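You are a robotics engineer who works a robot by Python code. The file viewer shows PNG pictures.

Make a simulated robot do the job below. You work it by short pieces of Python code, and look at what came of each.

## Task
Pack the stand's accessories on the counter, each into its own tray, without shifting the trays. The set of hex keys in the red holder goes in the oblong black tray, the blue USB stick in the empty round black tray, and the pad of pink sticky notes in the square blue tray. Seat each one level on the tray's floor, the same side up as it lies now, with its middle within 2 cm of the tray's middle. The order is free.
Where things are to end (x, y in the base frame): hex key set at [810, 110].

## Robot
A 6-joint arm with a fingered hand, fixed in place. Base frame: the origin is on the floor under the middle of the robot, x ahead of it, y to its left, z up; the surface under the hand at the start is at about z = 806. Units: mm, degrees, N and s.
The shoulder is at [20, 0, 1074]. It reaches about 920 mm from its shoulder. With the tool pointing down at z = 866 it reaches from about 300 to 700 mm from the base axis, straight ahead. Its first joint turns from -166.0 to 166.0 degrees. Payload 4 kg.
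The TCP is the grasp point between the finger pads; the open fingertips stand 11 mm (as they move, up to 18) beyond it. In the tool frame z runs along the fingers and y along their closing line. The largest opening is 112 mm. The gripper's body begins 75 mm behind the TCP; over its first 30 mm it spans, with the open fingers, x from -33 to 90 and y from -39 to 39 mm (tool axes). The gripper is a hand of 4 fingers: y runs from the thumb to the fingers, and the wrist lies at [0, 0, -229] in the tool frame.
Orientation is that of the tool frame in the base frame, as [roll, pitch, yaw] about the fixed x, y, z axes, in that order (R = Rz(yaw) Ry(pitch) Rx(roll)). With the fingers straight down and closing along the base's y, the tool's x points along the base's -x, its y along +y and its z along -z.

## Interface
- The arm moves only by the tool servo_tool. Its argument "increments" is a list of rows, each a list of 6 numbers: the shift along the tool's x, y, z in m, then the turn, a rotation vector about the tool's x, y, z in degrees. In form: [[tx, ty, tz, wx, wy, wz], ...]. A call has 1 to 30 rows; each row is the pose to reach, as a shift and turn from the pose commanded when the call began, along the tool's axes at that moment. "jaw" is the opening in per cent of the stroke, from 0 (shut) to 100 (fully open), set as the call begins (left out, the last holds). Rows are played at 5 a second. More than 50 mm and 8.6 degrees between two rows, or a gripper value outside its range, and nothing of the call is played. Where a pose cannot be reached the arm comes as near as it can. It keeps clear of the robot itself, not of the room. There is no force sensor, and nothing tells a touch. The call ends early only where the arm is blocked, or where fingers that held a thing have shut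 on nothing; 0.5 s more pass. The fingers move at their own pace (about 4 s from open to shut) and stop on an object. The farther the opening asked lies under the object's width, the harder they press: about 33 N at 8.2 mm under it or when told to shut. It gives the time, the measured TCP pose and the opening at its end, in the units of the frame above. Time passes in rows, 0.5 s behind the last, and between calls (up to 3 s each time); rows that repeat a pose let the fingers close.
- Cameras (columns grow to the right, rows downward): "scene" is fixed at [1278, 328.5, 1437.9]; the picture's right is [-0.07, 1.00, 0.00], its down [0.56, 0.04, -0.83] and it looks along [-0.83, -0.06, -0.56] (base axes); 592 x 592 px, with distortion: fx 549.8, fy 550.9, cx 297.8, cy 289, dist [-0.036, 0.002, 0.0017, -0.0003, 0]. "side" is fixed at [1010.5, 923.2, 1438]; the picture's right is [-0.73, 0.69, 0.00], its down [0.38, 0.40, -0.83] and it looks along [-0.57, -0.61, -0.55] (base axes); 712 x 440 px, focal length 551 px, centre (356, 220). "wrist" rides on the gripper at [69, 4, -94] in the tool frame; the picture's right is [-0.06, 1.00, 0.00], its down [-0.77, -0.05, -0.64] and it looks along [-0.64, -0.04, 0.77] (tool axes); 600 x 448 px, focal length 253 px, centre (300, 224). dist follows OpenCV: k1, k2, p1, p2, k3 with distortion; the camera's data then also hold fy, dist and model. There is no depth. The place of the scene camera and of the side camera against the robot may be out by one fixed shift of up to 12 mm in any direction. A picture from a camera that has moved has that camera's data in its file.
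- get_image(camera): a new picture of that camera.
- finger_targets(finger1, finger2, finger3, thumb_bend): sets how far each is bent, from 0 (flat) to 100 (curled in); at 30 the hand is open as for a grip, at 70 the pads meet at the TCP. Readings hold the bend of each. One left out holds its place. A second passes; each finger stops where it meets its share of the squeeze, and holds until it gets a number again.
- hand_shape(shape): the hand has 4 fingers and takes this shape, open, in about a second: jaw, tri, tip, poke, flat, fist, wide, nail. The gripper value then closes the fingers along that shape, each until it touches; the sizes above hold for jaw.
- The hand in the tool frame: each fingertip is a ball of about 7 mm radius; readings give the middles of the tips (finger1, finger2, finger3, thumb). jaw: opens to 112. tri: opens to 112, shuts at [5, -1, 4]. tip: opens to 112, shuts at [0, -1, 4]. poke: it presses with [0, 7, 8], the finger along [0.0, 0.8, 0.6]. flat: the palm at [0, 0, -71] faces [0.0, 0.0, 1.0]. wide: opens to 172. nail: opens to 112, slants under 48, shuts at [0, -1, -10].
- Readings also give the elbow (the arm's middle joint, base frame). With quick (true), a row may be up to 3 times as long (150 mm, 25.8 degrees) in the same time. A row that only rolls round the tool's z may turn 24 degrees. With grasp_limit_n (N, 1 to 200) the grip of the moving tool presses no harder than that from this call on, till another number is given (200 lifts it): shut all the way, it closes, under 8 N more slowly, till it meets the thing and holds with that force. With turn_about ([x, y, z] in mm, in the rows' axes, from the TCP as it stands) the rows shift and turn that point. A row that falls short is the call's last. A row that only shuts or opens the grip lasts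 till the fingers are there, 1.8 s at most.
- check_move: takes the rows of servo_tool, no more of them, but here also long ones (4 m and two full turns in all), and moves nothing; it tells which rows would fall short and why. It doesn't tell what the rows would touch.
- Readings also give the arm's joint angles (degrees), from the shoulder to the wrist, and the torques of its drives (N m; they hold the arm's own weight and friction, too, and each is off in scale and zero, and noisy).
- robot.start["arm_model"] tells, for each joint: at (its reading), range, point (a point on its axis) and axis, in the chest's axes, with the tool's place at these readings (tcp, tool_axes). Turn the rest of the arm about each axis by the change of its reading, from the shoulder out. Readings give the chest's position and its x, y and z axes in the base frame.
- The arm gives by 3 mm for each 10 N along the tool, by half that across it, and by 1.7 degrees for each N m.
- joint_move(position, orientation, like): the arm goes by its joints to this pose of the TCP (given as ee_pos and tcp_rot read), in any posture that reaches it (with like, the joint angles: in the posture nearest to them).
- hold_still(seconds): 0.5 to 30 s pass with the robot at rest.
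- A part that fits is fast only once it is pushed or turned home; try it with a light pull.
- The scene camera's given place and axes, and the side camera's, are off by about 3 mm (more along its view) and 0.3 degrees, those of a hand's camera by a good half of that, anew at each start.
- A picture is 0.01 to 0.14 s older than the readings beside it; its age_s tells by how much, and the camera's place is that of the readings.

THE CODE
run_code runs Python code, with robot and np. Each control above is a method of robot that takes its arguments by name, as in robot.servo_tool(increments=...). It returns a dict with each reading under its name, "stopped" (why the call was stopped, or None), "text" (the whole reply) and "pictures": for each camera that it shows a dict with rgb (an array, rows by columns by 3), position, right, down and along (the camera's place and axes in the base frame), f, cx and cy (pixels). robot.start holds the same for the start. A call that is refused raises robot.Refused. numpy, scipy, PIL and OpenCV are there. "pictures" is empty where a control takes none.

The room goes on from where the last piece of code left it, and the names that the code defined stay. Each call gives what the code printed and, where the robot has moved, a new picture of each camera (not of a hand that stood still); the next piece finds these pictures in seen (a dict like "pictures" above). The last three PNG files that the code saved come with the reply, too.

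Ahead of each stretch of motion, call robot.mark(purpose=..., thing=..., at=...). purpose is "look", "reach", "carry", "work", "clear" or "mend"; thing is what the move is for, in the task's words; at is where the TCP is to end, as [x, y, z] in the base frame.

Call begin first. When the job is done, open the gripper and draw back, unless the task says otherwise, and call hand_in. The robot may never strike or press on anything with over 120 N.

Request:
begin()

```text
The code runs in /workdir/runs/start0.
clock: 0.0
ee_pos: [468.5, 57.5, 1080.7]
tcp_rot: [180.0, 0.0, 180.0]
grip_width: 112.0
shape: jaw
bend: [30.0, 30.0, 30.0, 30.0]
fingertips: [[18.6, 62.5, 4.7], [-1.0, 61.9, 4.7], [-19.0, 62.1, 5.2], [-0.1, -64.2, 3.2]]
joint angles: [-7.2, 20.6, 0.0, 98.7, 0.0, 60.7, -82.7]
joint torques: [-0.06, -14.89, -0.49, -6.46, 0.11, -0.1, -0.01]
elbow: [191.5, 23.0, 1424.0]
chest position: [0.7, -0.5, 1074.7]
chest axes: [[1.0, 0.0, 0.0], [0.0, 1.0, 0.0], [0.0, 0.0, 1.0]]
at 0 s; pictures: scene, wrist, side
```

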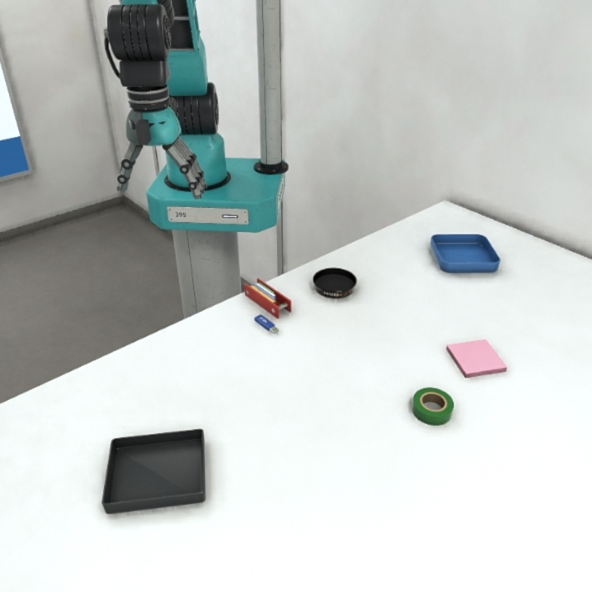

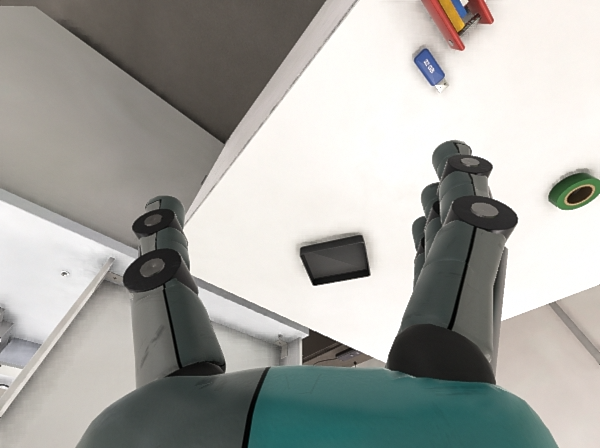

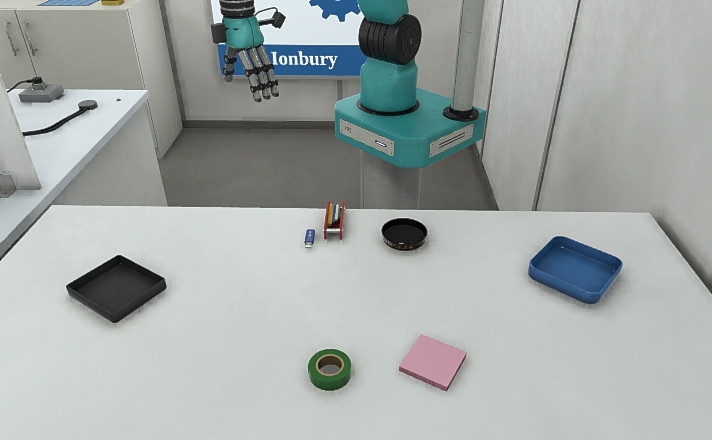

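```python
import numpy as np, cv2
from PIL import Image
S=robot.start
for k,v in S.items():
    if k not in('pictures','text'): print(k,v)
for c,p in S['pictures'].items():
    print(c,{k:v for k,v in p.items() if k!='rgb'})
def crop(p,box,s,name):
    im=Image.fromarray(np.asarray(p['rgb']).astype(np.uint8)).crop(box)
    im=im.resize((im.width*s,im.height*s),Image.BICUBIC); im.save(name)
P=S['pictures']
crop(P['scene'],(225,255,375,345),7,'a.png')
crop(P['side'],(290,185,440,265),7,'b.png')
crop(P['wrist'],(390,0,520,110),8,'c.png')
```

```text
stopped None
clock 0.0
ee_pos [468.5, 57.5, 1080.7]
tcp_rot [180.0, 0.0, 180.0]
grip_width 112.0
shape jaw
bend [30.0, 30.0, 30.0, 30.0]
fingertips [[18.6, 62.5, 4.7], [-1.0, 61.9, 4.7], [-19.0, 62.1, 5.2], [-0.1, -64.2, 3.2]]
joint angles [-7.2, 20.6, 0.0, 98.7, 0.0, 60.7, -82.7]
joint torques [-0.06, -14.89, -0.49, -6.46, 0.11, -0.1, -0.01]
elbow [191.5, 23.0, 1424.0]
chest position [0.7, -0.5, 1074.7]
chest axes [[1.0, 0.0, 0.0], [0.0, 1.0, 0.0], [0.0, 0.0, 1.0]]
arm_model {'at': [-7.24, 20.61, 0.0, 98.7, -0.02, 60.68, -82.74], 'range': [[-164.0, 164.0], [-84.0, 118.0], [0.0, 0.0], [2.0, 147.0], [-84.0, 84.0], [-115.0, 115.0], [-172.0, 172.0]], 'point': [[20.0, 0.0, -164.7], [20.0, 0.0, 0.0], [60.7, 5.2, 109.1], [190.3, 21.6, 350.5], [402.0, 48.5, 273.4], [469.2, 57.1, 235.3], [469.2, 57.1, 165.3]], 'axis': [[0.0, 0.0, -1.0], [-0.126, 0.992, 0.0], [0.0, 0.0, 0.0], [-0.126, 0.992, 0.0], [-0.4857, -0.0617, -0.8719], [-0.1262, 0.992, 0.0001], [0.0, 0.0001, -1.0]], 'slides': [False, False, False, False, False, False, False], 'tcp': [469.2, 57.1, 6.6], 'tool_axes': [[-1.0, 0.0001, 0.0], [0.0001, 1.0, 0.0001], [0.0, 0.0001, -1.0]]}
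scene {'position': array([1278. ,  328.5, 1437.9]), 'right': array([-0.0722,  0.9974,  0.    ]), 'down': array([ 0.5595,  0.0405, -0.8279]), 'along': array([-0.8257, -0.0598, -0.5609]), 'f': 549.8, 'cx': 297.8, 'cy': 289.0, 'fy': 550.9, 'dist': array([-0.036 ,  0.002 ,  0.0017, -0.0003,  0.    ]), 'model': 'radial', 'age_s': 0.094}
wrist {'position': array([ 400.8,   61.3, 1175.4]), 'right': array([6.39e-02, 9.98e-01, 7.00e-04]), 'down': array([ 0.7652, -0.0495,  0.642 ]), 'along': array([ 0.6407, -0.0404, -0.7668]), 'f': 253.0, 'cx': 300.0, 'cy': 224.0, 'age_s': 0.108}
side {'position': array([1010.5,  923.2, 1438. ]), 'right': array([-0.7265,  0.6871,  0.    ]), 'down': array([ 0.3803,  0.4021, -0.8329]), 'along': array([-0.5723, -0.6051, -0.5535]), 'f': 550.6, 'cx': 356.0, 'cy': 220.0, 'age_s': 0.11}
at 0 s; pictures: a.png, b.png, c.png
```

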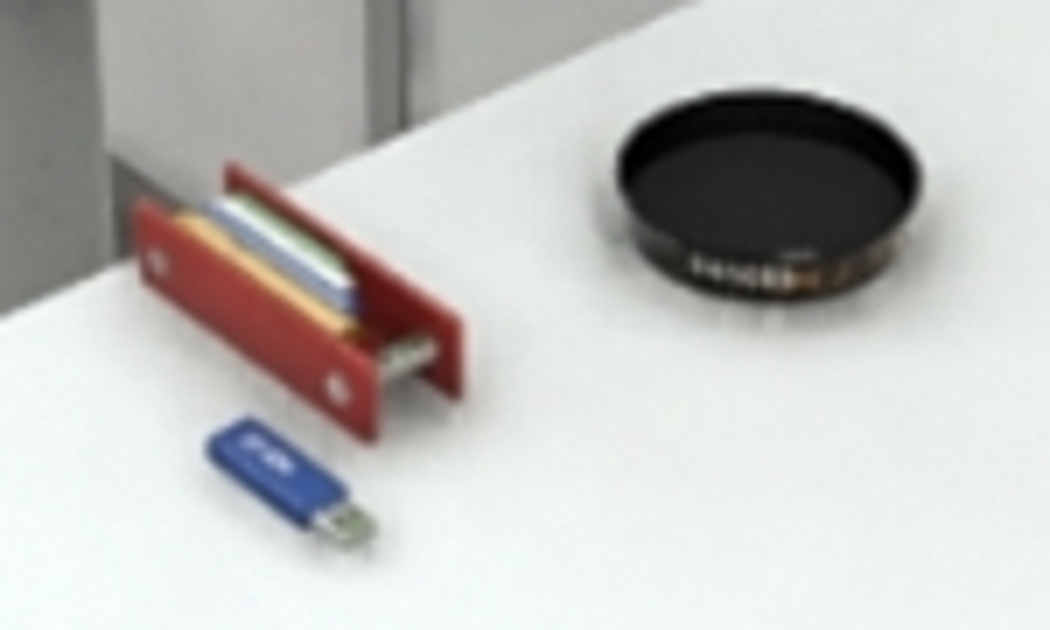

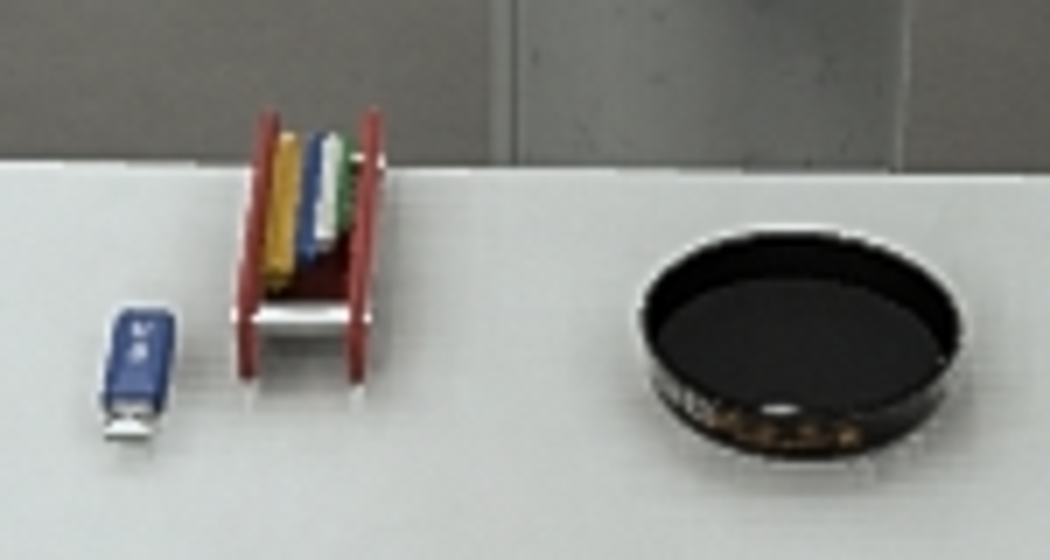

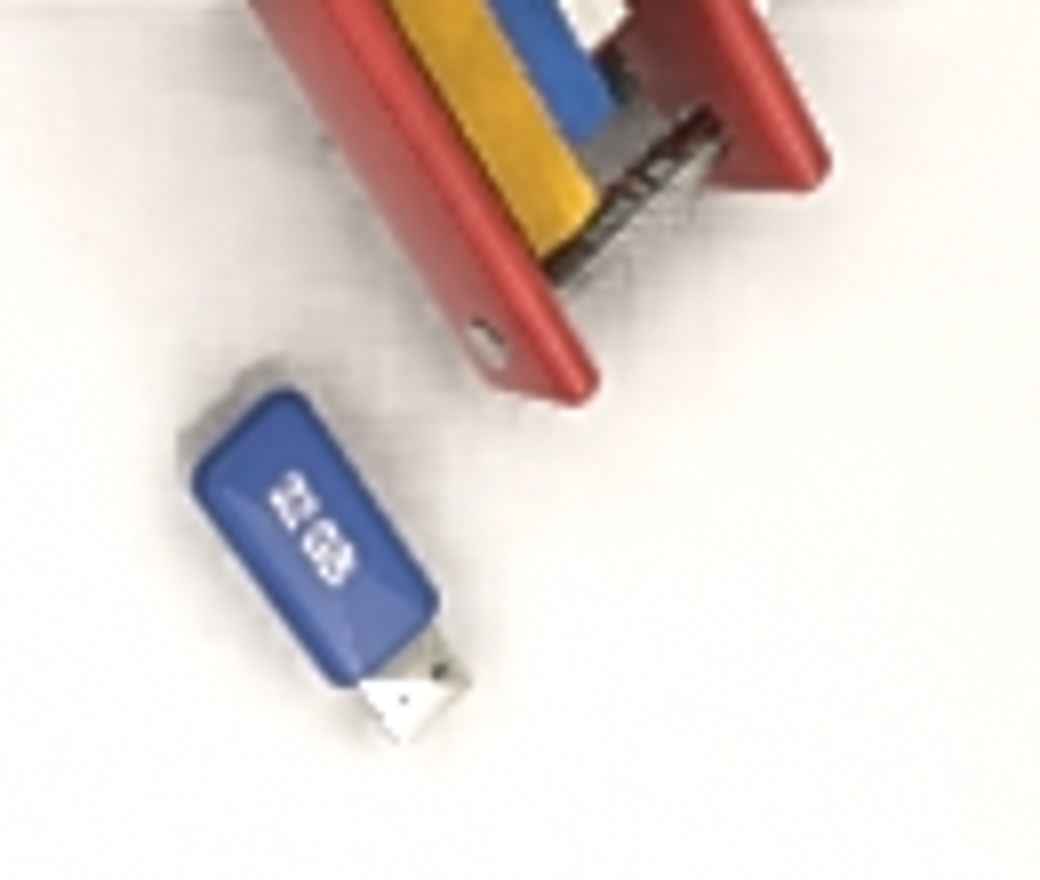

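```python
def mont(items,name):
    ims=[]
    for p,box,s in items:
        im=Image.fromarray(np.asarray(p['rgb']).astype(np.uint8)).crop(box)
        ims.append(im.resize((im.width*s,im.height*s),Image.BICUBIC))
    W=max(i.width for i in ims);H=sum(i.height for i in ims)
    o=Image.new('RGB',(W,H));y=0
    for i in ims:o.paste(i,(0,y));y+=i.height
    o.save(name)
mont([(P['scene'],(90,420,220,520),7),(P['side'],(55,245,185,330),7)],'a.png')
mont([(P['scene'],(420,220,520,285),8),(P['side'],(520,228,630,312),8)],'b.png')
mont([(P['scene'],(430,328,530,388),8),(P['side'],(385,325,485,400),8)],'c.png')
```

```text
at 0 s; pictures: a.png, b.png, c.png
```

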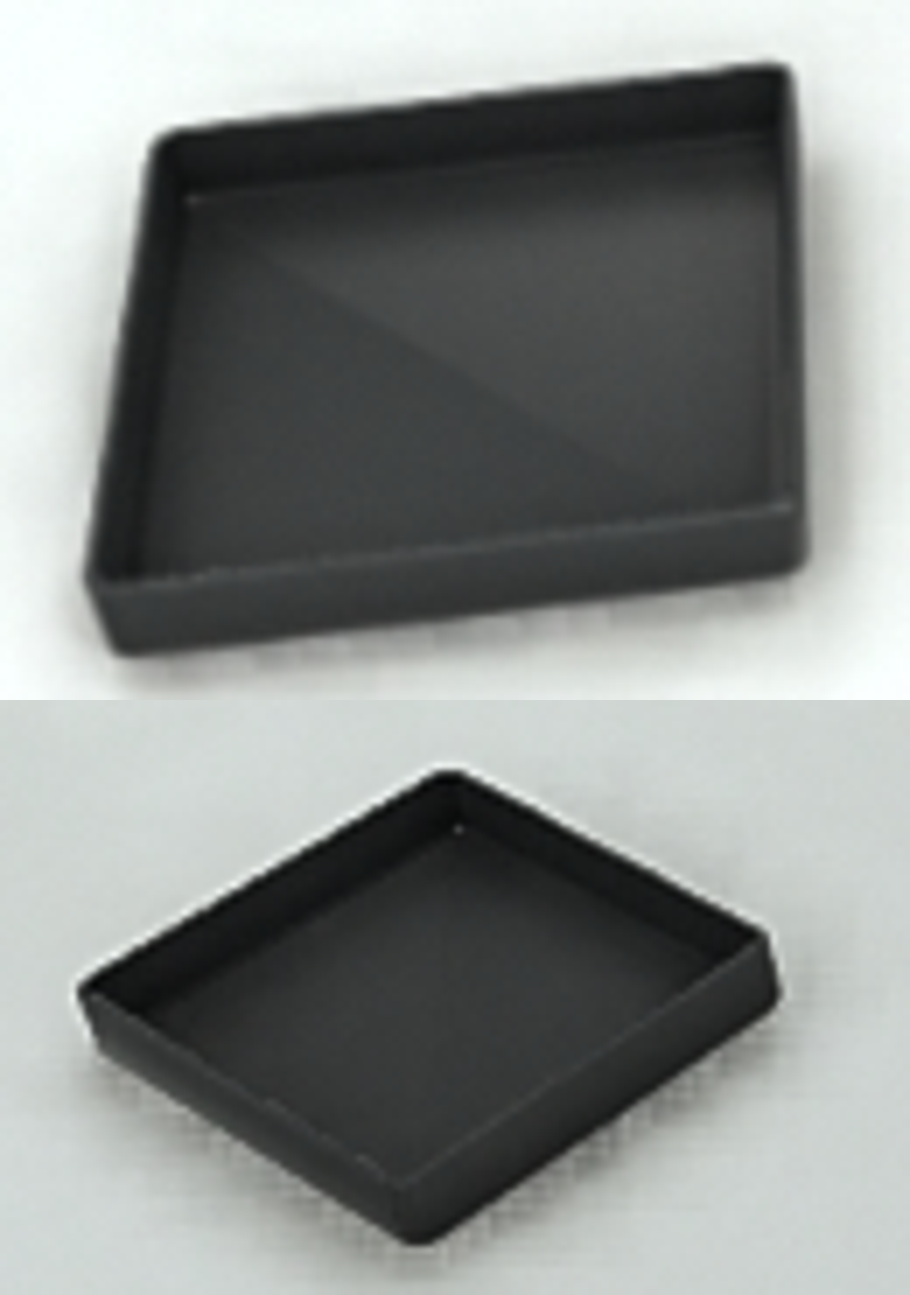

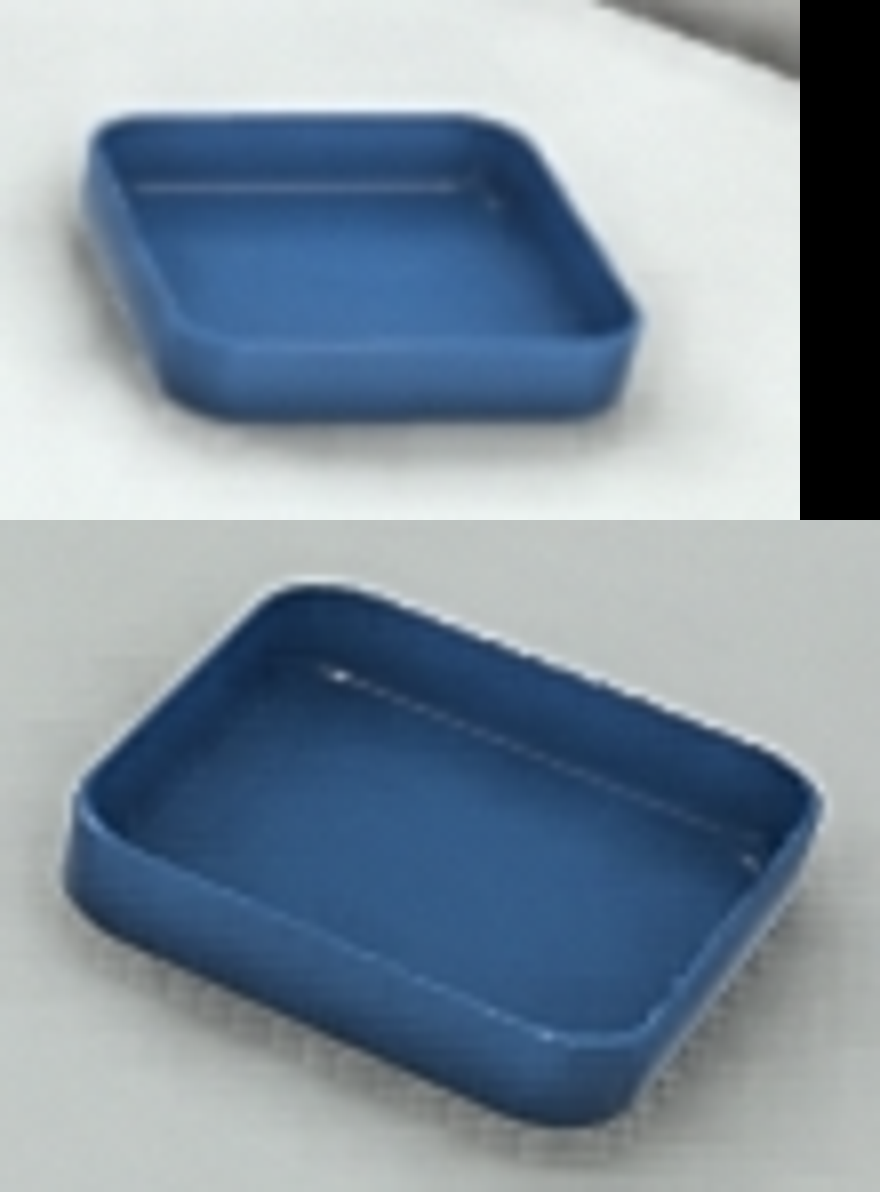

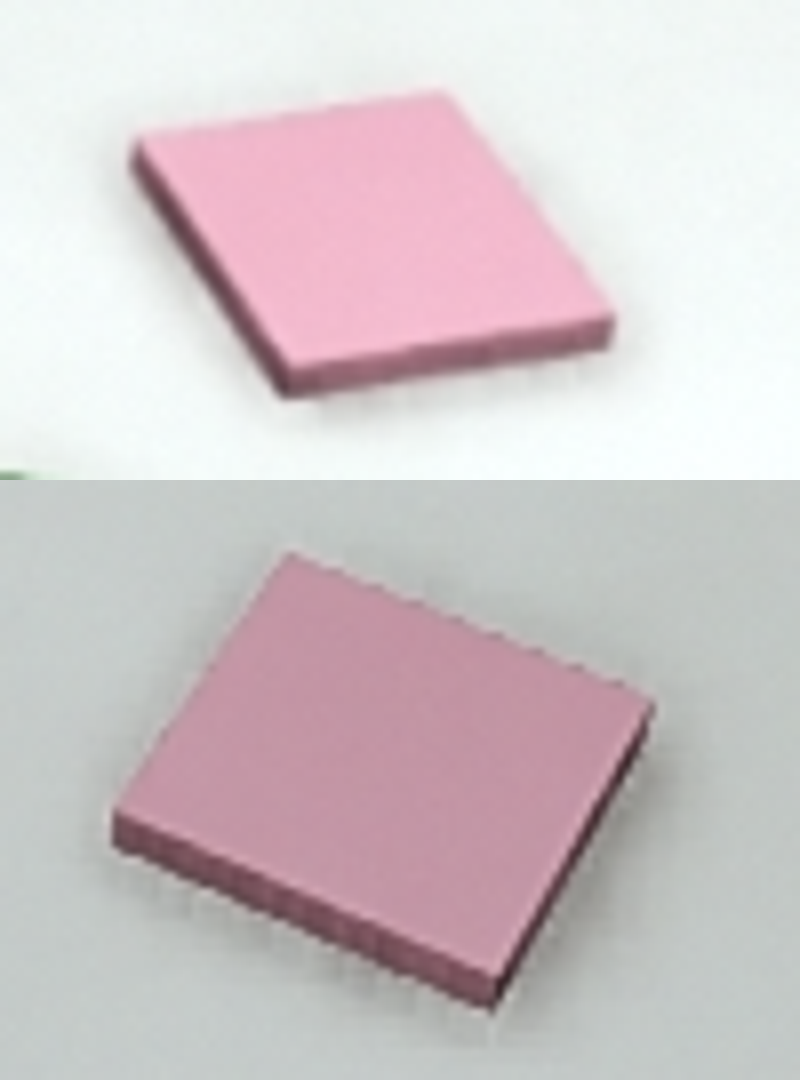

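```python
from scipy.spatial.transform import Rotation as Rot
np.set_printoptions(precision=1,suppress=True,linewidth=160)
def ray(p,u,v):
    fx=p['f'];fy=p.get('fy',fx)
    if 'dist' in p:
        K=np.array([[fx,0,p['cx']],[0,fy,p['cy']],[0,0,1]])
        x,y=cv2.undistortPoints(np.array([[[u,v]]],float),K,np.array(p['dist'],float))[0,0]
    else: x=(u-p['cx'])/fx;y=(v-p['cy'])/fy
    d=np.array(p['right'])*x+np.array(p['down'])*y+np.array(p['along'])
    return np.array(p['position'],float),d/np.linalg.norm(d)
def proj(p,X):
    X=np.atleast_2d(X)-np.array(p['position'])
    z=X@np.array(p['along']);x=X@np.array(p['right'])/z;y=X@np.array(p['down'])/z
    if 'dist' in p:
        k1,k2,p1,p2,k3=p['dist'];r2=x*x+y*y;f=1+k1*r2+k2*r2*r2
        x,y=x*f+2*p1*x*y+p2*(r2+2*x*x),y*f+p1*(r2+2*y*y)+2*p2*x*y
    return np.c_[x*p['f']+p['cx'],y*p.get('fy',p['f'])+p['cy']]
def onz(p,u,v,z):
    o,d=ray(p,u,v);return o+d*(z-o[2])/d[2]
def tri(*obs):
    A=np.zeros((3,3));b=np.zeros(3);R=[]
    for p,u,v in obs:
        o,d=ray(p,u,v);M=np.eye(3)-np.outer(d,d);A+=M;b+=M@o;R.append((o,M))
    X=np.linalg.solve(A,b)
    return X,[round(float(np.linalg.norm(M@(X-o))),1) for o,M in R]
sc,si,wr=P['scene'],P['side'],P['wrist']
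def c(p,x0,y0,s,oy=0): return lambda u,v:(p,x0+u/s,y0+(v-oy)/s)
A=c(sc,430,328,8);B=c(si,385,325,8,480)
print('pad')
for a,b in [((137,137),(288,550)),((447,89),(657,703)),((615,316),(497,980)),((289,367),(114,810)),((285,400),(114,848)),((612,347),(494,1012))]: print(tri(A(*a),B(*b)))
A=c(sc,90,420,7);B=c(si,55,245,7,700)
print('black')
for a,b in [((155,132),(448,762)),((793,60),(770,932)),((803,505),(402,1190)),((85,585),(74,992)),((808,570),(415,1250))]: print(tri(A(*a),B(*b)))
A=c(sc,225,255,7);B=c(si,290,185,7);C=c(wr,390,0,8)
print('hex')
for a,b in [((140,198),(268,110)),((230,160),(374,108)),((375,365),(247,312)),((460,320),(358,312)),((372,445),(247,380)),((458,402),(356,383))]: print(tri(A(*a),B(*b)))
print(tri(A(375,365),B(247,312),C(585,392)),tri(A(460,320),B(358,312),C(820,178)))
print('usb')
for a,b,w in [((207,440),(118,310),(188,475)),((250,417),(176,310),(292,383)),((348,490),(163,398),(445,605)),((305,515),(105,398),(340,693)),((378,525),(152,432),(472,682)),((345,545),(106,432),(402,745))]: print(tri(A(*a),B(*b)),tri(A(*a),B(*b),C(*w)),onz(*C(*w),814))
```

```text
pad
(array([506.6, 539.8, 806.7]), [0.3, 0.3])
(array([484.3, 613.3, 805.6]), [0.4, 0.4])
(array([557.8, 633.6, 805.1]), [0.2, 0.2])
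(array([579.4, 560.7, 805.9]), [0.0, 0.0])
(array([579.6, 561.5, 796.6]), [0.2, 0.2])
(array([558.6, 634.3, 797.3]), [0.1, 0.1])
black
(array([767.6,  23.5, 817.5]), [0.5, 0.5])
(array([740.4, 151.2, 820. ]), [0.3, 0.3])
(array([845.1, 175.5, 817.7]), [0.6, 0.6])
(array([872.9,  47.7, 816.1]), [2.0, 2.0])
(array([846.3, 174.9, 799.2]), [0.7, 0.7])
hex
(array([365.7, 156.1, 824.7]), [1.9, 1.9])
(array([343.2, 179.1, 825.2]), [1.0, 1.0])
(array([439.2, 231.5, 822.6]), [1.8, 1.8])
(array([416.2, 252.8, 822.4]), [1.8, 1.8])
(array([439.2, 230. , 796.9]), [0.7, 0.7])
(array([417. , 251.8, 796.3]), [0.7, 0.7])
(array([445.4, 237.8, 829.8]), [5.8, 2.7, 5.0]) (array([423.5, 259.5, 830.6]), [6.4, 3.0, 5.7])
usb
(array([450.4, 186.2, 804.6]), [0.7, 0.7]) (array([455. , 191.9, 810.3]), [5.0, 1.2, 4.8]) [453.1 195.4 814. ]
(array([437. , 196.1, 803.1]), [0.6, 0.6]) (array([444. , 203.5, 811. ]), [6.4, 1.6, 5.6]) [442.5 208.2 814. ]
(array([467.1, 226.5, 802.6]), [0.7, 0.7]) (array([474.6, 234.1, 811.5]), [6.9, 2.0, 5.9]) [473.1 239.3 814. ]
(array([479.8, 216.4, 803.6]), [0.7, 0.7]) (array([486. , 222.7, 810.8]), [5.6, 1.7, 4.7]) [484.6 226.3 814. ]
(array([478.9, 235.6, 801.1]), [0.3, 0.3]) (array([486.1, 242.9, 809.8]), [6.7, 1.7, 5.6]) [484.4 246.9 814. ]
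(array([489. , 227.9, 802. ]), [0.2, 0.2]) (array([495.1, 234.7, 809.7]), [6.2, 1.3, 5.5]) [493.  238.4 814. ]
at 0 s; pictures: none, as the robot has not moved
```

```python
mont([(sc,(105,120,215,205),9)],'a.png')
mont([(si,(205,30,295,110),10)],'b.png')
mont([(wr,(290,225,380,295),9),(wr,(535,160,600,220),9)],'c.png')
```

```text
at 0 s; pictures: a.png, b.png, c.png
```

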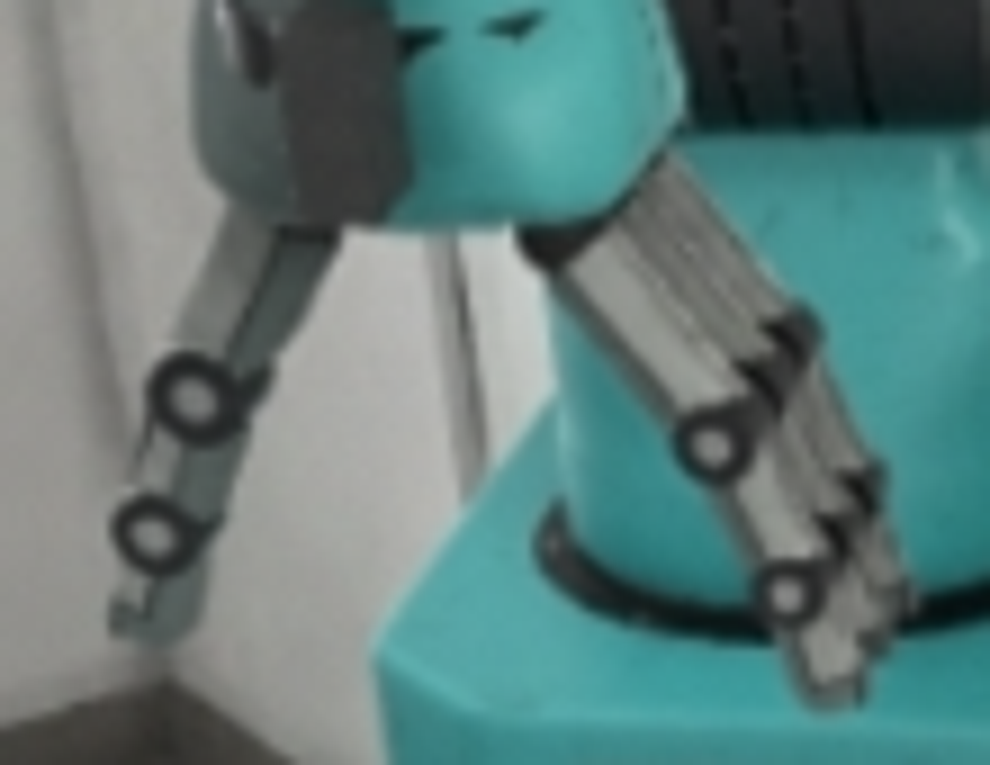

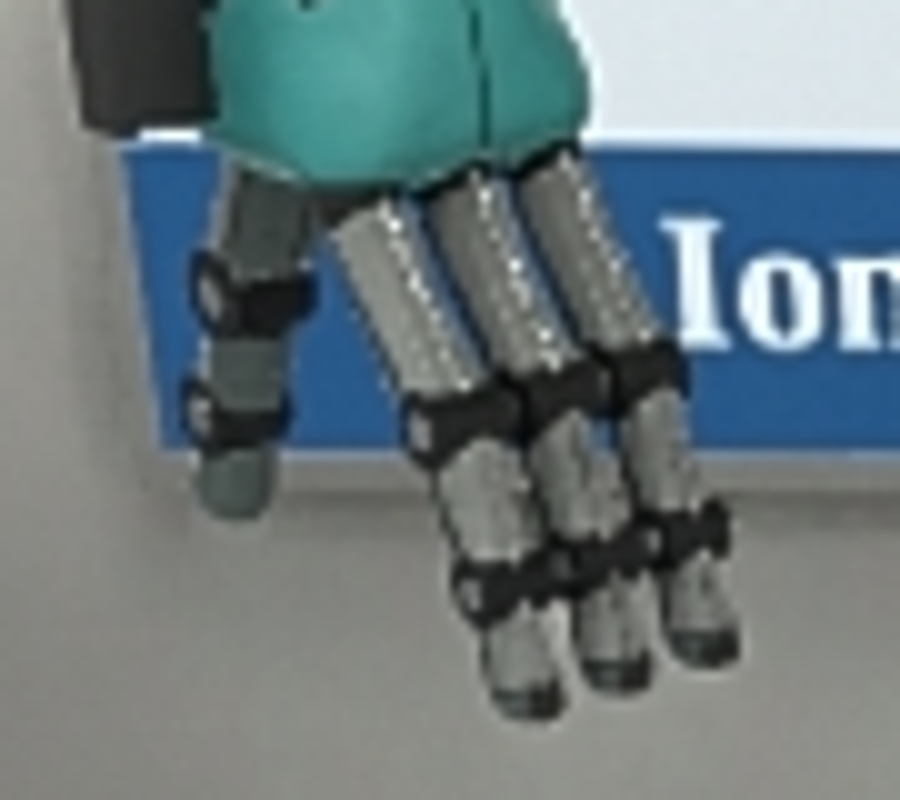

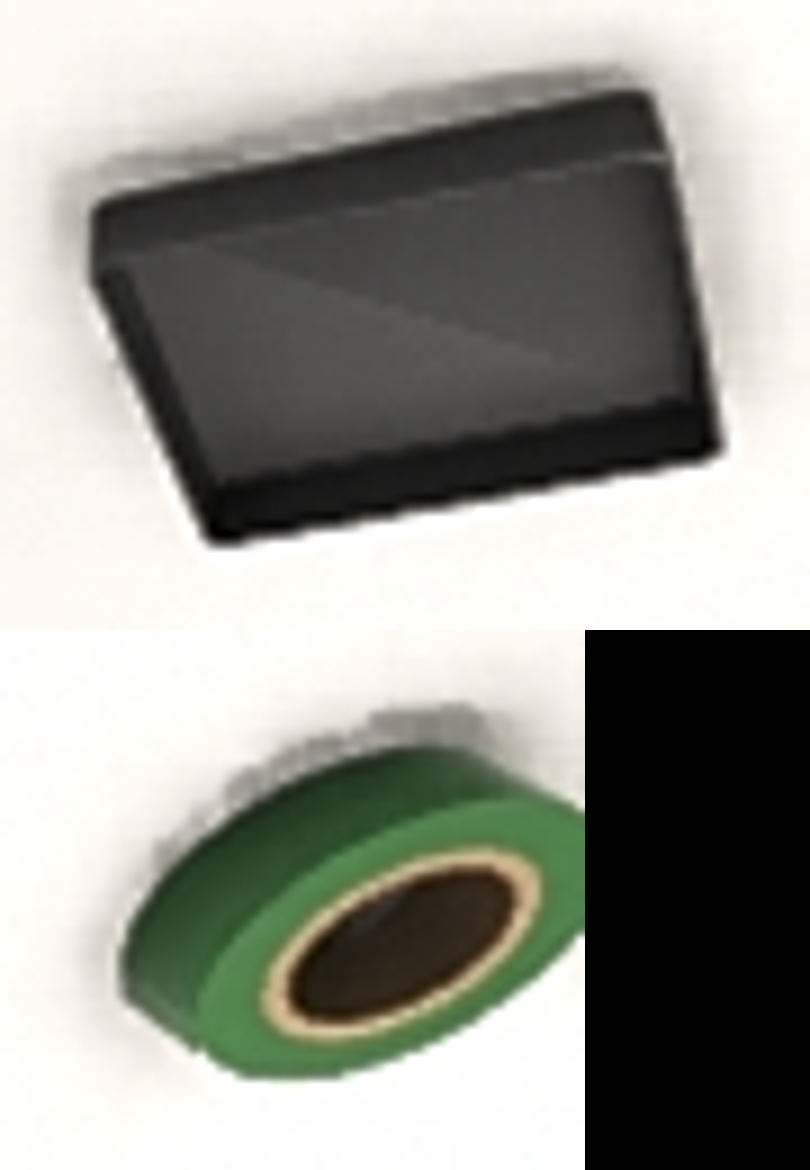

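```python
from scipy.optimize import least_squares
def Rof(r): return Rot.from_euler('xyz',r,degrees=True).as_matrix()
R0=Rof(S['tcp_rot']);tips=np.array(S['ee_pos'])+np.array(S['fingertips'])@R0.T
print(tips)
def cc(n,x0,y0,s,oy=0): return lambda u,v:(n,x0+u/s,y0+(v-oy)/s)
A=cc('scene',105,120,9);B=cc('side',205,30,10)
known=[(tips[3],[A(155,605),B(235,485)]),(tips[2],[A(828,672),B(523,682)]),(tips[1],[B(612,655)]),(tips[0],[B(700,632)])]
for X,o in known[:2]: print(tri(*[(P[n],u,v) for n,u,v in o]),X)
F={}
A=cc('scene',430,328,8);B=cc('side',385,325,8,480)
for i,(a,b) in enumerate([((137,137),(288,550)),((447,89),(657,703)),((615,316),(497,980)),((289,367),(114,810)),((285,400),(114,848)),((612,347),(494,1012))]): F['pad%d'%i]=[A(*a),B(*b)]
A=cc('scene',90,420,7);B=cc('side',55,245,7,700);C=cc('wrist',290,225,9)
for i,(a,b,w) in enumerate([((155,132),(448,762),(88,272)),((793,60),(770,932),(668,152)),((803,505),(402,1190),(727,458)),((85,585),(74,992),(210,552))]): F['blk%d'%i]=[A(*a),B(*b),C(*w)]
A=cc('scene',225,255,7);B=cc('side',290,185,7);C=cc('wrist',390,0,8)
for i,(a,b) in enumerate([((140,198),(268,110)),((230,160),(374,108)),((375,365),(247,305)),((460,320),(358,305)),((372,445),(247,380)),((458,402),(356,383))]): F['hex%d'%i]=[A(*a),B(*b)]
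F['hex2'].append(C(585,392));F['hex3'].append(C(820,178))
for i,(a,b,w) in enumerate([((207,440),(118,310),(188,475)),((250,417),(176,310),(292,383)),((348,490),(163,398),(445,605)),((305,515),(105,398),(340,693)),((378,525),(152,432),(472,682)),((345,545),(106,432),(402,745))]): F['usb%d'%i]=[A(*a),B(*b),C(*w)]
F['tape']=[('scene',433.6,402.3),('side',330.4,364.3),('wrist',535+403/9,160+(943-630)/9)]
def adj(p,t,r):
    q=dict(p);M=Rot.from_rotvec(np.radians(r)).as_matrix()
    q['position']=np.array(p['position'])+t
    for k in('right','down','along'):q[k]=M@np.array(p[k])
    return q
names=list(F)
X0=np.array([tri(*[(P[n],u,v) for n,u,v in F[k][:2]])[0] for k in names])
def cams(x): return {'scene':adj(sc,x[:3]+x[3:6],x[6:9]),'side':adj(si,x[:3]+x[9:12],x[12:15]),'wrist':adj(wr,x[15:18],x[18:21])}
def res(x):
    Cm=cams(x);r=[x[:3]/7,x[3:6]/2.5,x[6:9]/.2,x[9:12]/2.5,x[12:15]/.2,x[15:18]/1.3,x[18:21]/.15]
    X=x[21:].reshape(-1,3)
    for k,Xi in zip(names,X):
        for n,u,v in F[k]: r.append((proj(Cm[n],Xi)[0]-[u,v])/.6)
    for Xi,o in known:
        for n,u,v in o: r.append((proj(Cm[n],Xi)[0]-[u,v])/.8)
    return np.concatenate(r)
sol=least_squares(res,np.r_[np.zeros(21),X0.ravel()])
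print(sol.cost,np.round(sol.x[:21],2).tolist())
XX=dict(zip(names,sol.x[21:].reshape(-1,3)))
for k in names:print(k,XX[k])
CM=cams(sol.x)
```

```text
[[ 449.9  120.  1076. ]
 [ 469.5  119.4 1076. ]
 [ 487.5  119.6 1075.5]
 [ 468.6   -6.7 1077.5]]
(array([ 465.1,  -19. , 1071.1]), [1.8, 1.8]) [ 468.6   -6.7 1077.5]
(array([ 487.1,  110.9, 1072.2]), [1.2, 1.2]) [ 487.5  119.6 1075.5]
13.095118345011068 [-1.7, 6.69, 2.8, -0.58, 0.56, 0.28, 0.23, -0.01, -0.02, 0.36, 0.29, 0.08, -0.13, -0.06, 0.03, -0.12, 0.15, -1.22, -0.08, 0.09, -0.05]
pad0 [510.3 548.2 815.3]
pad1 [488.2 621.2 814.2]
pad2 [561.1 641.4 813.8]
pad3 [582.4 569.  814.5]
pad4 [582.7 569.8 805.3]
pad5 [561.9 642.1 806.2]
blk0 [770.4  36.7 826.9]
blk1 [741.9 161.7 827.4]
blk2 [846.3 186.3 826. ]
blk3 [874.5  60.6 826.2]
hex0 [370.7 167.4 832.8]
hex1 [348.4 190.2 833.2]
hex2 [443.4 241.4 831.5]
hex3 [421.4 263.5 832.3]
hex4 [443.6 240.7 805.3]
hex5 [421.6 262.4 804.7]
usb0 [452.9 195.8 811.1]
usb1 [442.  207.7 812.1]
usb2 [472.5 238.5 812.5]
usb3 [484.1 226.6 811.7]
usb4 [484.2 247.1 810.7]
usb5 [493.  238.8 810.5]
tape [659.5 504.1 824.3]
at 0 s; pictures: none, as the robot has not moved
```

```python
sc2,si2=CM['scene'],CM['side']
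def fix(n,p):
    x=sol.x
    if n=='scene': return adj(p,x[:3]+x[3:6],x[6:9])
    if n=='side': return adj(p,x[:3]+x[9:12],x[12:15])
    return p
# round tray rim
A=c(sc2,225,255,7);B=c(si2,290,185,7)
rim=[A(*q) for q in [(613,170),(765,87),(924,180),(780,264),(660,112),(870,110)]]+[B(*q) for q in [(640,315),(800,228),(964,322),(790,416),(690,252),(910,256)]]
def rr(x): return [np.linalg.norm(onz(*o,x[2])[:2]-x[:2])-x[3] for o in rim]
s=least_squares(rr,[340,340,822,42]);print('round',s.x,s.fun);RT=s.x
for o in [A(775,303),B(800,463)]: print('bottom radius',np.linalg.norm(onz(*o,805.5)[:2]-RT[:2]))
A=c(sc2,420,220,8);B=c(si2,520,228,8,520)
rim=[A(*q) for q in [(150,113),(300,113),(450,113),(560,185),(620,278),(560,345),(400,345),(260,347),(155,290),(100,200),(100,122),(520,128),(643,318)]]+[B(*q) for q in [(310,580),(420,610),(600,683),(750,747),(823,800),(770,880),(680,998),(500,1027),(340,955),(150,868),(76,800),(140,722),(240,622),(590,1043)]]
def sd(p,cx,cy,a,hx,hy,r):
    d=p[:2]-[cx,cy];a=np.radians(a);q=np.abs([d[0]*np.cos(a)+d[1]*np.sin(a),-d[0]*np.sin(a)+d[1]*np.cos(a)])-[hx-r,hy-r]
    return np.linalg.norm(np.maximum(q,0))+min(q.max(),0)-r
s=least_squares(lambda x:[sd(onz(*o,x[6]),*x[:6]) for o in rim],[220,600,5,65,65,15,828]);print('blue',s.x,s.fun);BT=s.x
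def rect(keys):
    Q=np.array([XX[k] for k in keys]);print(Q.mean(0),[ (round(np.linalg.norm((Q[(i+1)%4]-Q[i])[:2]),1),round(np.degrees(np.arctan2(*(Q[(i+1)%4]-Q[i])[1::-1])),1)) for i in range(4)])
rect(['pad0','pad1','pad2','pad3']);rect(['blk0','blk1','blk2','blk3']);rect(['hex0','hex1','hex3','hex2']);rect(['usb0','usb1','usb2','usb3'])
```

```text
round [327.9 346.5 823.9  46.2] [-0.1  1.  -1.2  1.2 -0.9  0.7 -0.5  0.8 -0.9  0.3 -0.6  0.1]
bottom radius 40.37240034075296
bottom radius 42.74902968757292
blue [190.6 633.3   4.   65.4  63.3 -44.4 832.6] [-0.3  0.4  1.1  0.2  1.8 -2.7 -2.1 -0.7  1.3  6.4 -2.9 -1.7  1.7 -3.1 -0.3 -0.  -1.  -0.8  1.4  2.7  1.4  1.9  2.1 -3.1  0.1  1.3 -5.4]
[535.5 595.  814.4] [(np.float64(76.3), np.float64(106.8)), (np.float64(75.6), np.float64(15.5)), (np.float64(75.5), np.float64(-73.6)), (np.float64(75.1), np.float64(-163.9))]
[808.3 111.3 826.6] [(np.float64(128.3), np.float64(102.9)), (np.float64(107.3), np.float64(13.2)), (np.float64(128.8), np.float64(-77.3)), (np.float64(106.8), np.float64(-167.0))]
[396.  215.6 832.5] [(np.float64(31.9), np.float64(134.4)), (np.float64(103.5), np.float64(45.1)), (np.float64(31.2), np.float64(-45.1)), (np.float64(103.8), np.float64(-134.5))]
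[462.9 217.2 811.8] [(np.float64(16.2), np.float64(132.3)), (np.float64(43.3), np.float64(45.2)), (np.float64(16.6), np.float64(-45.8)), (np.float64(43.9), np.float64(-135.4))]
at 0 s; pictures: none, as the robot has not moved
```

```python
for o in rim: print(onz(*o,830),end=' ')
best=None
for a0 in (-10,0,10,20):
    s=least_squares(lambda x:[sd(onz(*o,x[6]),*x[:6]) for o in rim],[190,633,a0,65,65,15,830],bounds=([0,0,-90,30,30,3,810],[999,999,90,100,100,40,850]))
    if best is None or s.cost<best.cost:best=s
print('\nblue',best.x,best.fun);BT=best.x
# kinematics
am=S['arm_model'];chest=np.array(S['chest position'])
def fk(q):
    T=np.eye(4)
    for i in range(7):
        ax=np.array(am['axis'][i])
        if np.linalg.norm(ax)<.5: continue
        M=Rot.from_rotvec(ax/np.linalg.norm(ax)*np.radians(q[i]-am['at'][i])).as_matrix();p=np.array(am['point'][i])
        E=np.eye(4);E[:3,:3]=M;E[:3,3]=p-M@p;T=T@E
    return T[:3,:3]@np.array(am['tcp'])+T[:3,3]+[0,0,1074.2],T[:3,:3]@np.array(am['tool_axes']).T
idx=[0,1,3,4,5,6];lo=np.array(am['range'])[idx,0];hi=np.array(am['range'])[idx,1]
def ik(p,R,q0=None):
    q0=np.array(am['at'] if q0 is None else q0,float)
    def f(x):
        q=q0.copy();q[idx]=x;pp,RR=fk(q)
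        return np.r_[pp-p,300*Rot.from_matrix(RR.T@R).as_rotvec()]
    s=least_squares(f,np.clip(q0[idx],lo+.01,hi-.01),bounds=(lo,hi));q=q0.copy();q[idx]=s.x
    return q,np.linalg.norm(s.fun)
def Rd(yaw): return Rof([180,0,180+yaw])   # yaw: heading of the tool's -x
for n,p,ys in [('hex',[396,215.6,822],[45,-135]),('blk',[808,111,825],[13,103,-77,45]),('blk up',[808,111,880],[13,103]),('usb',[463,217,812],[45]),('round',[328,346,815],[45]),('pad',[535.5,595,816],[16,106,-74]),('blue',[190,633,820],[4,94])]:
    for y in ys: print(n,y,*ik(np.array(p),Rd(y)))
```

```text
[123.8 585.2 830. ] [120.1 629.2 830. ] [116.2 673.5 830. ] [157.1 696.5 830. ] [208.7 701.8 830. ] [246.1 677.3 830. ] [249.6 634.1 830. ] [253.8 596.2 830. ] [226.  572.2 830. ] [177.  563.7 830. ] [130.6 569.8 830. ] [123.7 692.2 830. ] [229.9 703.1 830. ] [132.1 567.5 830. ] [124.4 591.9 830. ] [121.  635.3 830. ] [119.5 670.5 830. ] [126.6 690.7 830. ] [162.8 695.5 830. ] [214.8 700.4 830. ] [251.1 678.8 830. ] [254.  643.8 830. ] [257.3 599.9 830. ] [247.8 575.6 830. ] [211.8 569.8 830. ] [159.8 565.  830. ] [242.2 694.2 830. ] 
blue [189.4 633.    4.9  65.4  65.3  20.1 831.9] [ 0.4  0.4  0.5 -0.7  0.1 -2.  -2.1 -1.2 -0.7  3.6  0.3  1.2  0.1  0.2 -0.  -0.4 -1.9  0.3 -0.3  0.2  2.4  2.4  1.9 -0.9 -1.5 -1.  -1.1]
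hex 45 [ -29.8   44.8    0.   116.2   -0.    19.  -105.2] 1.810743907413335e-13
hex -135 [-29.8  44.8   0.  116.2  -0.   19.   74.8] 2.0930181762379535e-13
blk 13 [ -8.   86.3   0.   12.5   0.   71.9 -95. ] 81.27073625107687
blk 103 [  -5.8   88.     0.     8.3  -13.5   74.4 -172. ] 85.74426927708764
blk -77 [-8.  86.3  0.  12.5  0.  71.9 -5. ] 81.28424302962031
blk 45 [  -8.    86.3    0.    12.5    0.    71.9 -127. ] 81.26431729112115
blk up 13 [ -8.   82.1   0.   12.5   0.   75.9 -95. ] 81.5002704643307
blk up 103 [  -5.9   83.5    0.     9.3  -13.7   77.8 -172. ] 84.81411967182703
usb 45 [ -26.1   50.5    0.   102.6   -0.    27.  -108.9] 3.6375204608825467e-13
round 45 [-48.3  47.8   0.  109.6  -0.   22.6 -86.7] 1.7107829997339428e-13
pad 16 [-49.1  87.    0.   12.5   0.   72.  -56.9] 74.71988402897207
pad 106 [ -49.1   87.     0.    12.5    0.    72.  -146.9] 74.70262388221919
pad -74 [-49.1  87.    0.   12.5   0.   72.   33.1] 74.72352326076997
blue 4 [-75.  70.   0.  51.  -0.  59. -19.] 3.578347618670619e-13
blue 94 [ -75.   70.    0.   51.   -0.   59. -109.] 4.795838153364266e-13
at 0 s; pictures: none, as the robot has not moved
```

```python
def Rz(a): return Rot.from_euler('z',a,degrees=True).as_matrix()
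def Rt(yaw,roll=0,pitch=0):
    # tool z tilts toward -v by roll, toward +u by pitch (u = heading yaw)
    return Rz(yaw)@Rot.from_euler('x',-roll,degrees=True).as_matrix()@Rot.from_euler('y',-pitch,degrees=True).as_matrix()@Rd(0)
print(Rt(0,20,0)[:,2]*100,Rt(0,0,20)[:,2]*100)
cur={'p':np.array(S['ee_pos']),'R':Rof(S['tcp_rot'])}
def rows(poses):
    return [list(cur['R'].T@(np.array(p)-cur['p'])/1000)+list(np.degrees(Rot.from_matrix(cur['R'].T@R).as_rotvec())) for p,R in poses]
for roll in (20,22,24,26):
  for pitch in (4,6):
    R=Rt(101,roll,pitch);p=np.array([808.5,111,826])-R@np.array([0,-16,7.5])
    q,e=ik(p,R);print(roll,pitch,p,q,round(e,1))
    print('   ',robot.check_move(increments=rows([(p+[-30,0,60],R),(p,R)]))['text'][:300])
for pitch in (30,32,34,36):
    R=Rt(16,0,pitch);p=np.array([535.5,595,813])-R@np.array([0,0,10])
    q,e=ik(p,R);print(pitch,p,q,round(e,1))
    print('   ',robot.check_move(increments=rows([(p+[-30,-20,60],R),(p,R)]))['text'][:300])
A=c(sc2,105,120,9)
def onx(p,u,v,x):
    o,d=ray(p,u,v);return o+d*(x-o[0])/d[0]
for n,uv,x in [('tMCP',(290,200),0),('tPIP',(195,400),10),('tDIP',(155,535),9),('ttip',(155,605),0),('fMCP',(590,195),19),('fPIP',(712,447),28),('fDIP',(787,595),27),('ftip',(828,672),19)]:
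    print(n,R0.T@(onx(*A(*uv),468.5+x)-cur['p']))
```

```text
[  0.  -34.2 -94. ] [ 34.2   0.  -94. ]
20 4 [791.3 107.1 827.6] [  -4.4   90.5    0.     5.1  -15.2   63.1 -172. ] 11.0
    would fall short: row 1, 2 (row 1: joint 6 at its end (1 is at the shoulder); short by 19.0 mm and 7.0 degrees; no clear posture reaches the last pose from here)
fingertips at the last pose, as now bent (base frame): [[740.0, 78.0, 801.0], [736.0, 96.0, 802.0], [732.0, 115.0, 803.0], [852.0, 119.0, 
20 6 [791.4 106.9 827.5] [  -3.8   87.9    0.    11.2  -16.7   59.5 -172. ] 10.3
    would fall short: row 1, 2 (row 1: joint 6 at its end (1 is at the shoulder); short by 16.0 mm and 5.0 degrees; no clear posture reaches the last pose from here)
fingertips at the last pose, as now bent (base frame): [[741.0, 78.0, 800.0], [736.0, 96.0, 802.0], [732.0, 115.0, 804.0], [852.0, 118.0, 
22 4 [791.3 107.1 826.9] [  -4.4   92.     0.     2.2  -15.4   63.  -172. ] 6.3
    would fall short: row 1, 2 (row 1: joint 6 at its end (1 is at the shoulder); short by 27.0 mm and 8.0 degrees; no clear posture reaches the last pose from here)
fingertips at the last pose, as now bent (base frame): [[741.0, 78.0, 798.0], [737.0, 96.0, 799.0], [733.0, 115.0, 800.0], [851.0, 118.0, 
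22 6 [791.3 106.9 826.9] [  -3.7   88.9    0.     9.6  -17.1   58.8 -172. ] 4.6
    would fall short: row 1, 2 (row 1: joint 6 at its end (1 is at the shoulder); short by 17.0 mm and 6.0 degrees; no clear posture reaches the last pose from here)
fingertips at the last pose, as now bent (base frame): [[742.0, 78.0, 797.0], [737.0, 96.0, 799.0], [733.0, 115.0, 801.0], [851.0, 118.0, 
24 4 [791.3 107.1 826.3] [  -4.2   92.4    0.     2.   -15.7   61.5 -172. ] 4.3
    would fall short: row 1, 2 (row 1: joint 6 at its end (1 is at the shoulder); short by 26.0 mm and 9.0 degrees; another posture of the arm reaches the last pose)
fingertips at the last pose, as now bent (base frame): [[742.0, 78.0, 795.0], [738.0, 97.0, 797.0], [734.0, 115.0, 798.0], [851.0, 118.0, 
24 6 [791.3 106.9 826.3] [  -3.5   91.1    0.     5.2  -17.9   59.4 -171.4] 0.0
    would fall short: row 1, 2 (row 1: joint 6 at its end (1 is at the shoulder); short by 24.0 mm and 8.0 degrees; another posture of the arm reaches the last pose)
fingertips at the last pose, as now bent (base frame): [[743.0, 78.0, 795.0], [738.0, 97.0, 797.0], [734.0, 115.0, 799.0], [851.0, 118.0, 
26 4 [791.3 107.1 825.7] [  -4.    92.6    0.     2.   -16.    59.8 -172. ] 8.2
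    would fall short: row 1, 2 (row 1: joint 6 at its end (1 is at the shoulder); short by 26.0 mm and 9.0 degrees; no clear posture reaches the last pose from here)
fingertips at the last pose, as now bent (base frame): [[744.0, 78.0, 793.0], [739.0, 97.0, 794.0], [735.0, 115.0, 795.0], [850.0, 118.0, 
26 6 [791.3 106.9 825.7] [  -3.3   92.8    0.     2.   -18.8   59.3 -170.8] 4.3
    would fall short: row 1, 2 (row 1: joint 6 at its end (1 is at the shoulder); short by 26.0 mm and 9.0 degrees; no clear posture reaches the last pose from here)
fingertips at the last pose, as now bent (base frame): [[744.0, 78.0, 792.0], [739.0, 97.0, 794.0], [735.0, 115.0, 796.0], [850.0, 118.0, 
30 [530.7 593.6 821.7] [-57.6  87.5   0.   16.6  29.3  48.  -75.3] 6.3
    would fall short: row 2 (row 2: the arm is stretched; short by 14.0 mm and 0.0 degrees; no clear posture reaches the last pose from here; it does with the tool turned by [12.0, -8.0, 5.0] degrees about the base axes)
fingertips at the last pose, as now bent (base frame): [[501.0, 649.0, 808.0], [517
32 [530.4 593.5 821.5] [-58.2  87.8   0.   16.7  30.7  46.1 -75.7] 2.7
    would fall short: row 2 (row 2: the arm is stretched; short by 5.0 mm and 0.0 degrees; no clear posture reaches the last pose from here; it does with the tool turned by [12.0, -8.0, 6.0] degrees about the base axes)
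fingertips at the last pose, as now bent (base frame): [[501.0, 649.0, 807.0], [517.
34 [530.1 593.5 821.3] [-58.5  85.6   0.   22.7  30.1  41.1 -73.6] 0.0
    every row is in reach
fingertips at the last pose, as now bent (base frame): [[501.0, 649.0, 807.0], [516.0, 654.0, 817.0], [532.0, 658.0, 828.0], [550.0, 532.0, 819.0]]
36 [529.8 593.4 821.1] [-58.9  82.8   0.   30.3  29.3  35.1 -71. ] 0.0
    every row is in reach
fingertips at the last pose, as now bent (base frame): [[502.0, 649.0, 806.0], [516.0, 653.0, 817.0], [531.0, 658.0, 828.0], [550.0, 532.0, 819.0]]
tMCP [ -0.  -27.9 -72.5]
tPIP [-10.  -46.9 -39.8]
tDIP [ -9.  -58.9 -13.9]
ttip [ -0.  -65.1   3.6]
fMCP [-19.   30.9 -81.4]
fPIP [-28.   49.5 -41.1]
fDIP [-27.   59.4 -14. ]
ftip [-19.   63.    3.9]
at 0 s; pictures: scene, wrist, side
```

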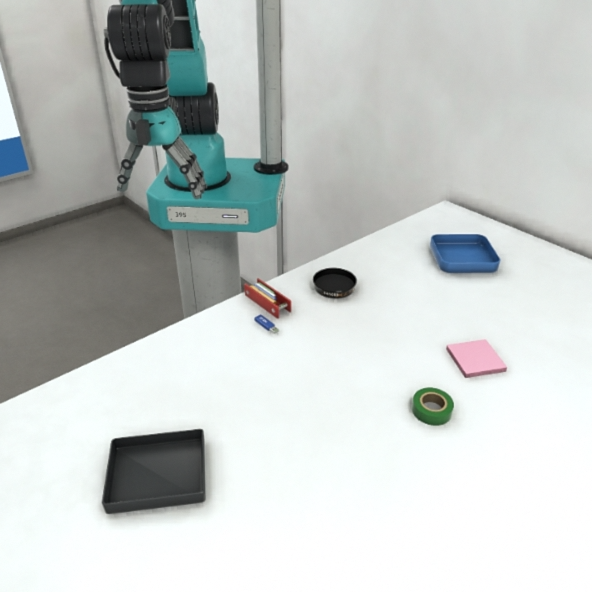

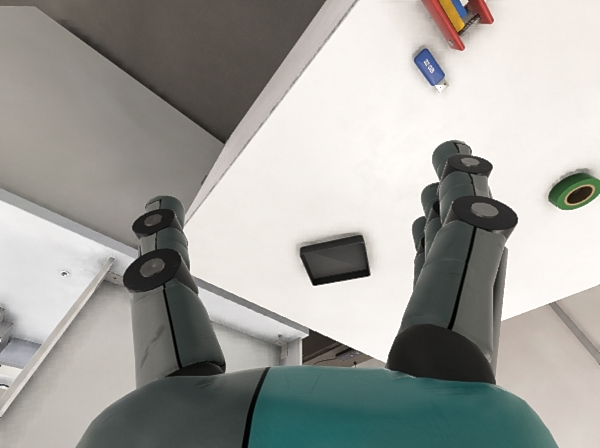

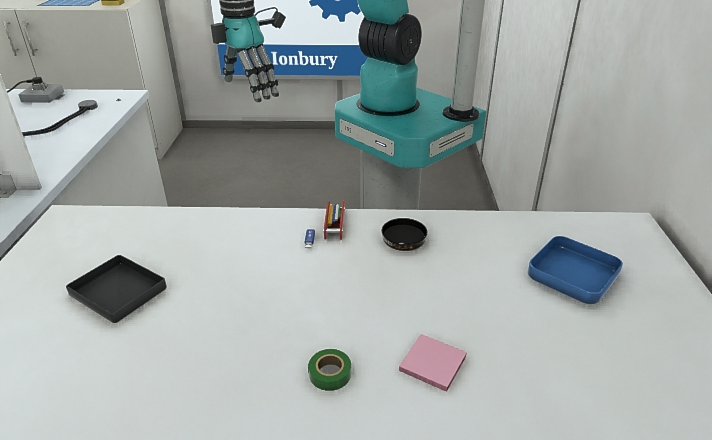

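```python
from scipy.spatial.transform import Slerp
from scipy.ndimage import gaussian_filter1d
cur={'p':np.array([468.9,57.3,1080.7]),'R':Rd(0)}
def show(r):
    print({k:r[k] for k in('stopped','clock','ee_pos','tcp_rot','grip_width','bend','fingertips','joint angles','joint torques') if k in r})
    print('cmd',cur['p'],'err',np.array(r['ee_pos'])-cur['p'],np.degrees(Rot.from_matrix(Rof(r['tcp_rot'])@cur['R'].T).as_rotvec()))
def plan(wps,v=40,w=7,blend=1.0,acc=2.0):
    # wps: (p,R[,v]) ; returns smooth poses, one per row
    ps=[cur['p']]+[np.array(x[0],float) for x in wps];Rs=[cur['R']]+[x[1] for x in wps]
    T=[0]
    for i,x in enumerate(wps):
        vi=x[2] if len(x)>2 else v
        T.append(T[-1]+max(np.linalg.norm(ps[i+1]-ps[i])/vi,np.degrees(Rot.from_matrix(Rs[i].T@Rs[i+1]).magnitude())/w,1e-3))
    pad=2*blend;n=int(np.ceil(T[-1]+2*pad-1.0));k=10
    t=np.linspace(-pad,T[-1]+pad,n*k+1);tc=np.clip(t,0,T[-1]);sg=blend/(t[1]-t[0])*.8
    Pp=np.c_[[np.interp(tc,T,[p[j] for p in ps]) for j in range(3)]].T
    Q=Slerp(T,Rot.from_matrix(Rs))(tc).as_quat()
    for i in range(1,len(Q)):
        if Q[i]@Q[i-1]<0:Q[i]*=-1
    Pp=gaussian_filter1d(Pp,sg,axis=0,mode='nearest');Q=gaussian_filter1d(Q,sg,axis=0,mode='nearest')
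    out=[(Pp[i*k],Rot.from_quat(Q[i*k]).as_matrix()) for i in range(1,n+1)]
    out[-1]=(ps[-1],Rs[-1]);return out
def go(poses,check=True,**kw):
    global last
    rw=rows(poses)
    if check:
        t=robot.check_move(increments=rw)['text']
        if 'every row is in reach' not in t: print('NOT MOVED',t);return None
    r=robot.servo_tool(increments=rw,**kw);last=r
    if r['stopped']: cur['p']=np.array(r['ee_pos']);cur['R']=Rof(r['tcp_rot']);print(r['text'])
    else: cur['p'],cur['R']=np.array(poses[-1][0]),poses[-1][1]
    show(r);return r
Rh=Rt(45,-20,0);ph=np.array([396,215.6,823])-Rh@np.array([0,10,8.2]);print(ph)
pl=plan([(ph+[0,0,55],Rh)],v=32,w=6);print(len(pl))
robot.mark(purpose='reach',thing='set of hex keys in the red holder',at=[round(float(a),1) for a in ph])
r=go(pl,jaw=62)
r=robot.finger_targets(thumb_bend=60);last=r;show(r)
```

```text
[404.6 207.  827.3]
12
{'stopped': None, 'clock': 2.8, 'ee_pos': [405.2, 207.3, 883.4], 'tcp_rot': [159.8, 0.2, -135.2], 'grip_width': 66.8, 'bend': [45.0, 45.0, 45.0, 46.0], 'fingertips': [[19.3, 41.4, 4.2], [0.0, 41.4, 4.6], [-19.2, 40.7, 3.9], [-0.3, -42.9, 3.3]], 'joint angles': [-15.4, 42.1, 0.0, 108.7, -22.2, 37.2, -107.1], 'joint torques': [0.38, -19.36, -0.4, -4.27, -0.46, -0.1, 0.03]}
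cmd [404.6 207.  882.3] err [0.6 0.3 1.1] [ 0.3 -0.  -0.2]
{'stopped': None, 'clock': 3.8, 'ee_pos': [405.3, 207.1, 883.6], 'tcp_rot': [159.8, 0.2, -135.3], 'grip_width': 52.1, 'bend': [45.0, 45.0, 45.0, 60.0], 'fingertips': [[19.3, 41.4, 4.2], [0.0, 41.4, 4.6], [-19.2, 40.7, 3.9], [0.4, -22.6, 3.0]], 'joint angles': [-15.3, 42.1, 0.0, 108.8, -22.2, 37.2, -107.1], 'joint torques': [-0.01, -18.75, -0.4, -4.42, -0.4, -0.05, 0.01]}
cmd [404.6 207.  882.3] err [0.7 0.1 1.3] [ 0.3 -0.  -0.3]
at 4 s; pictures: scene, wrist, side
```

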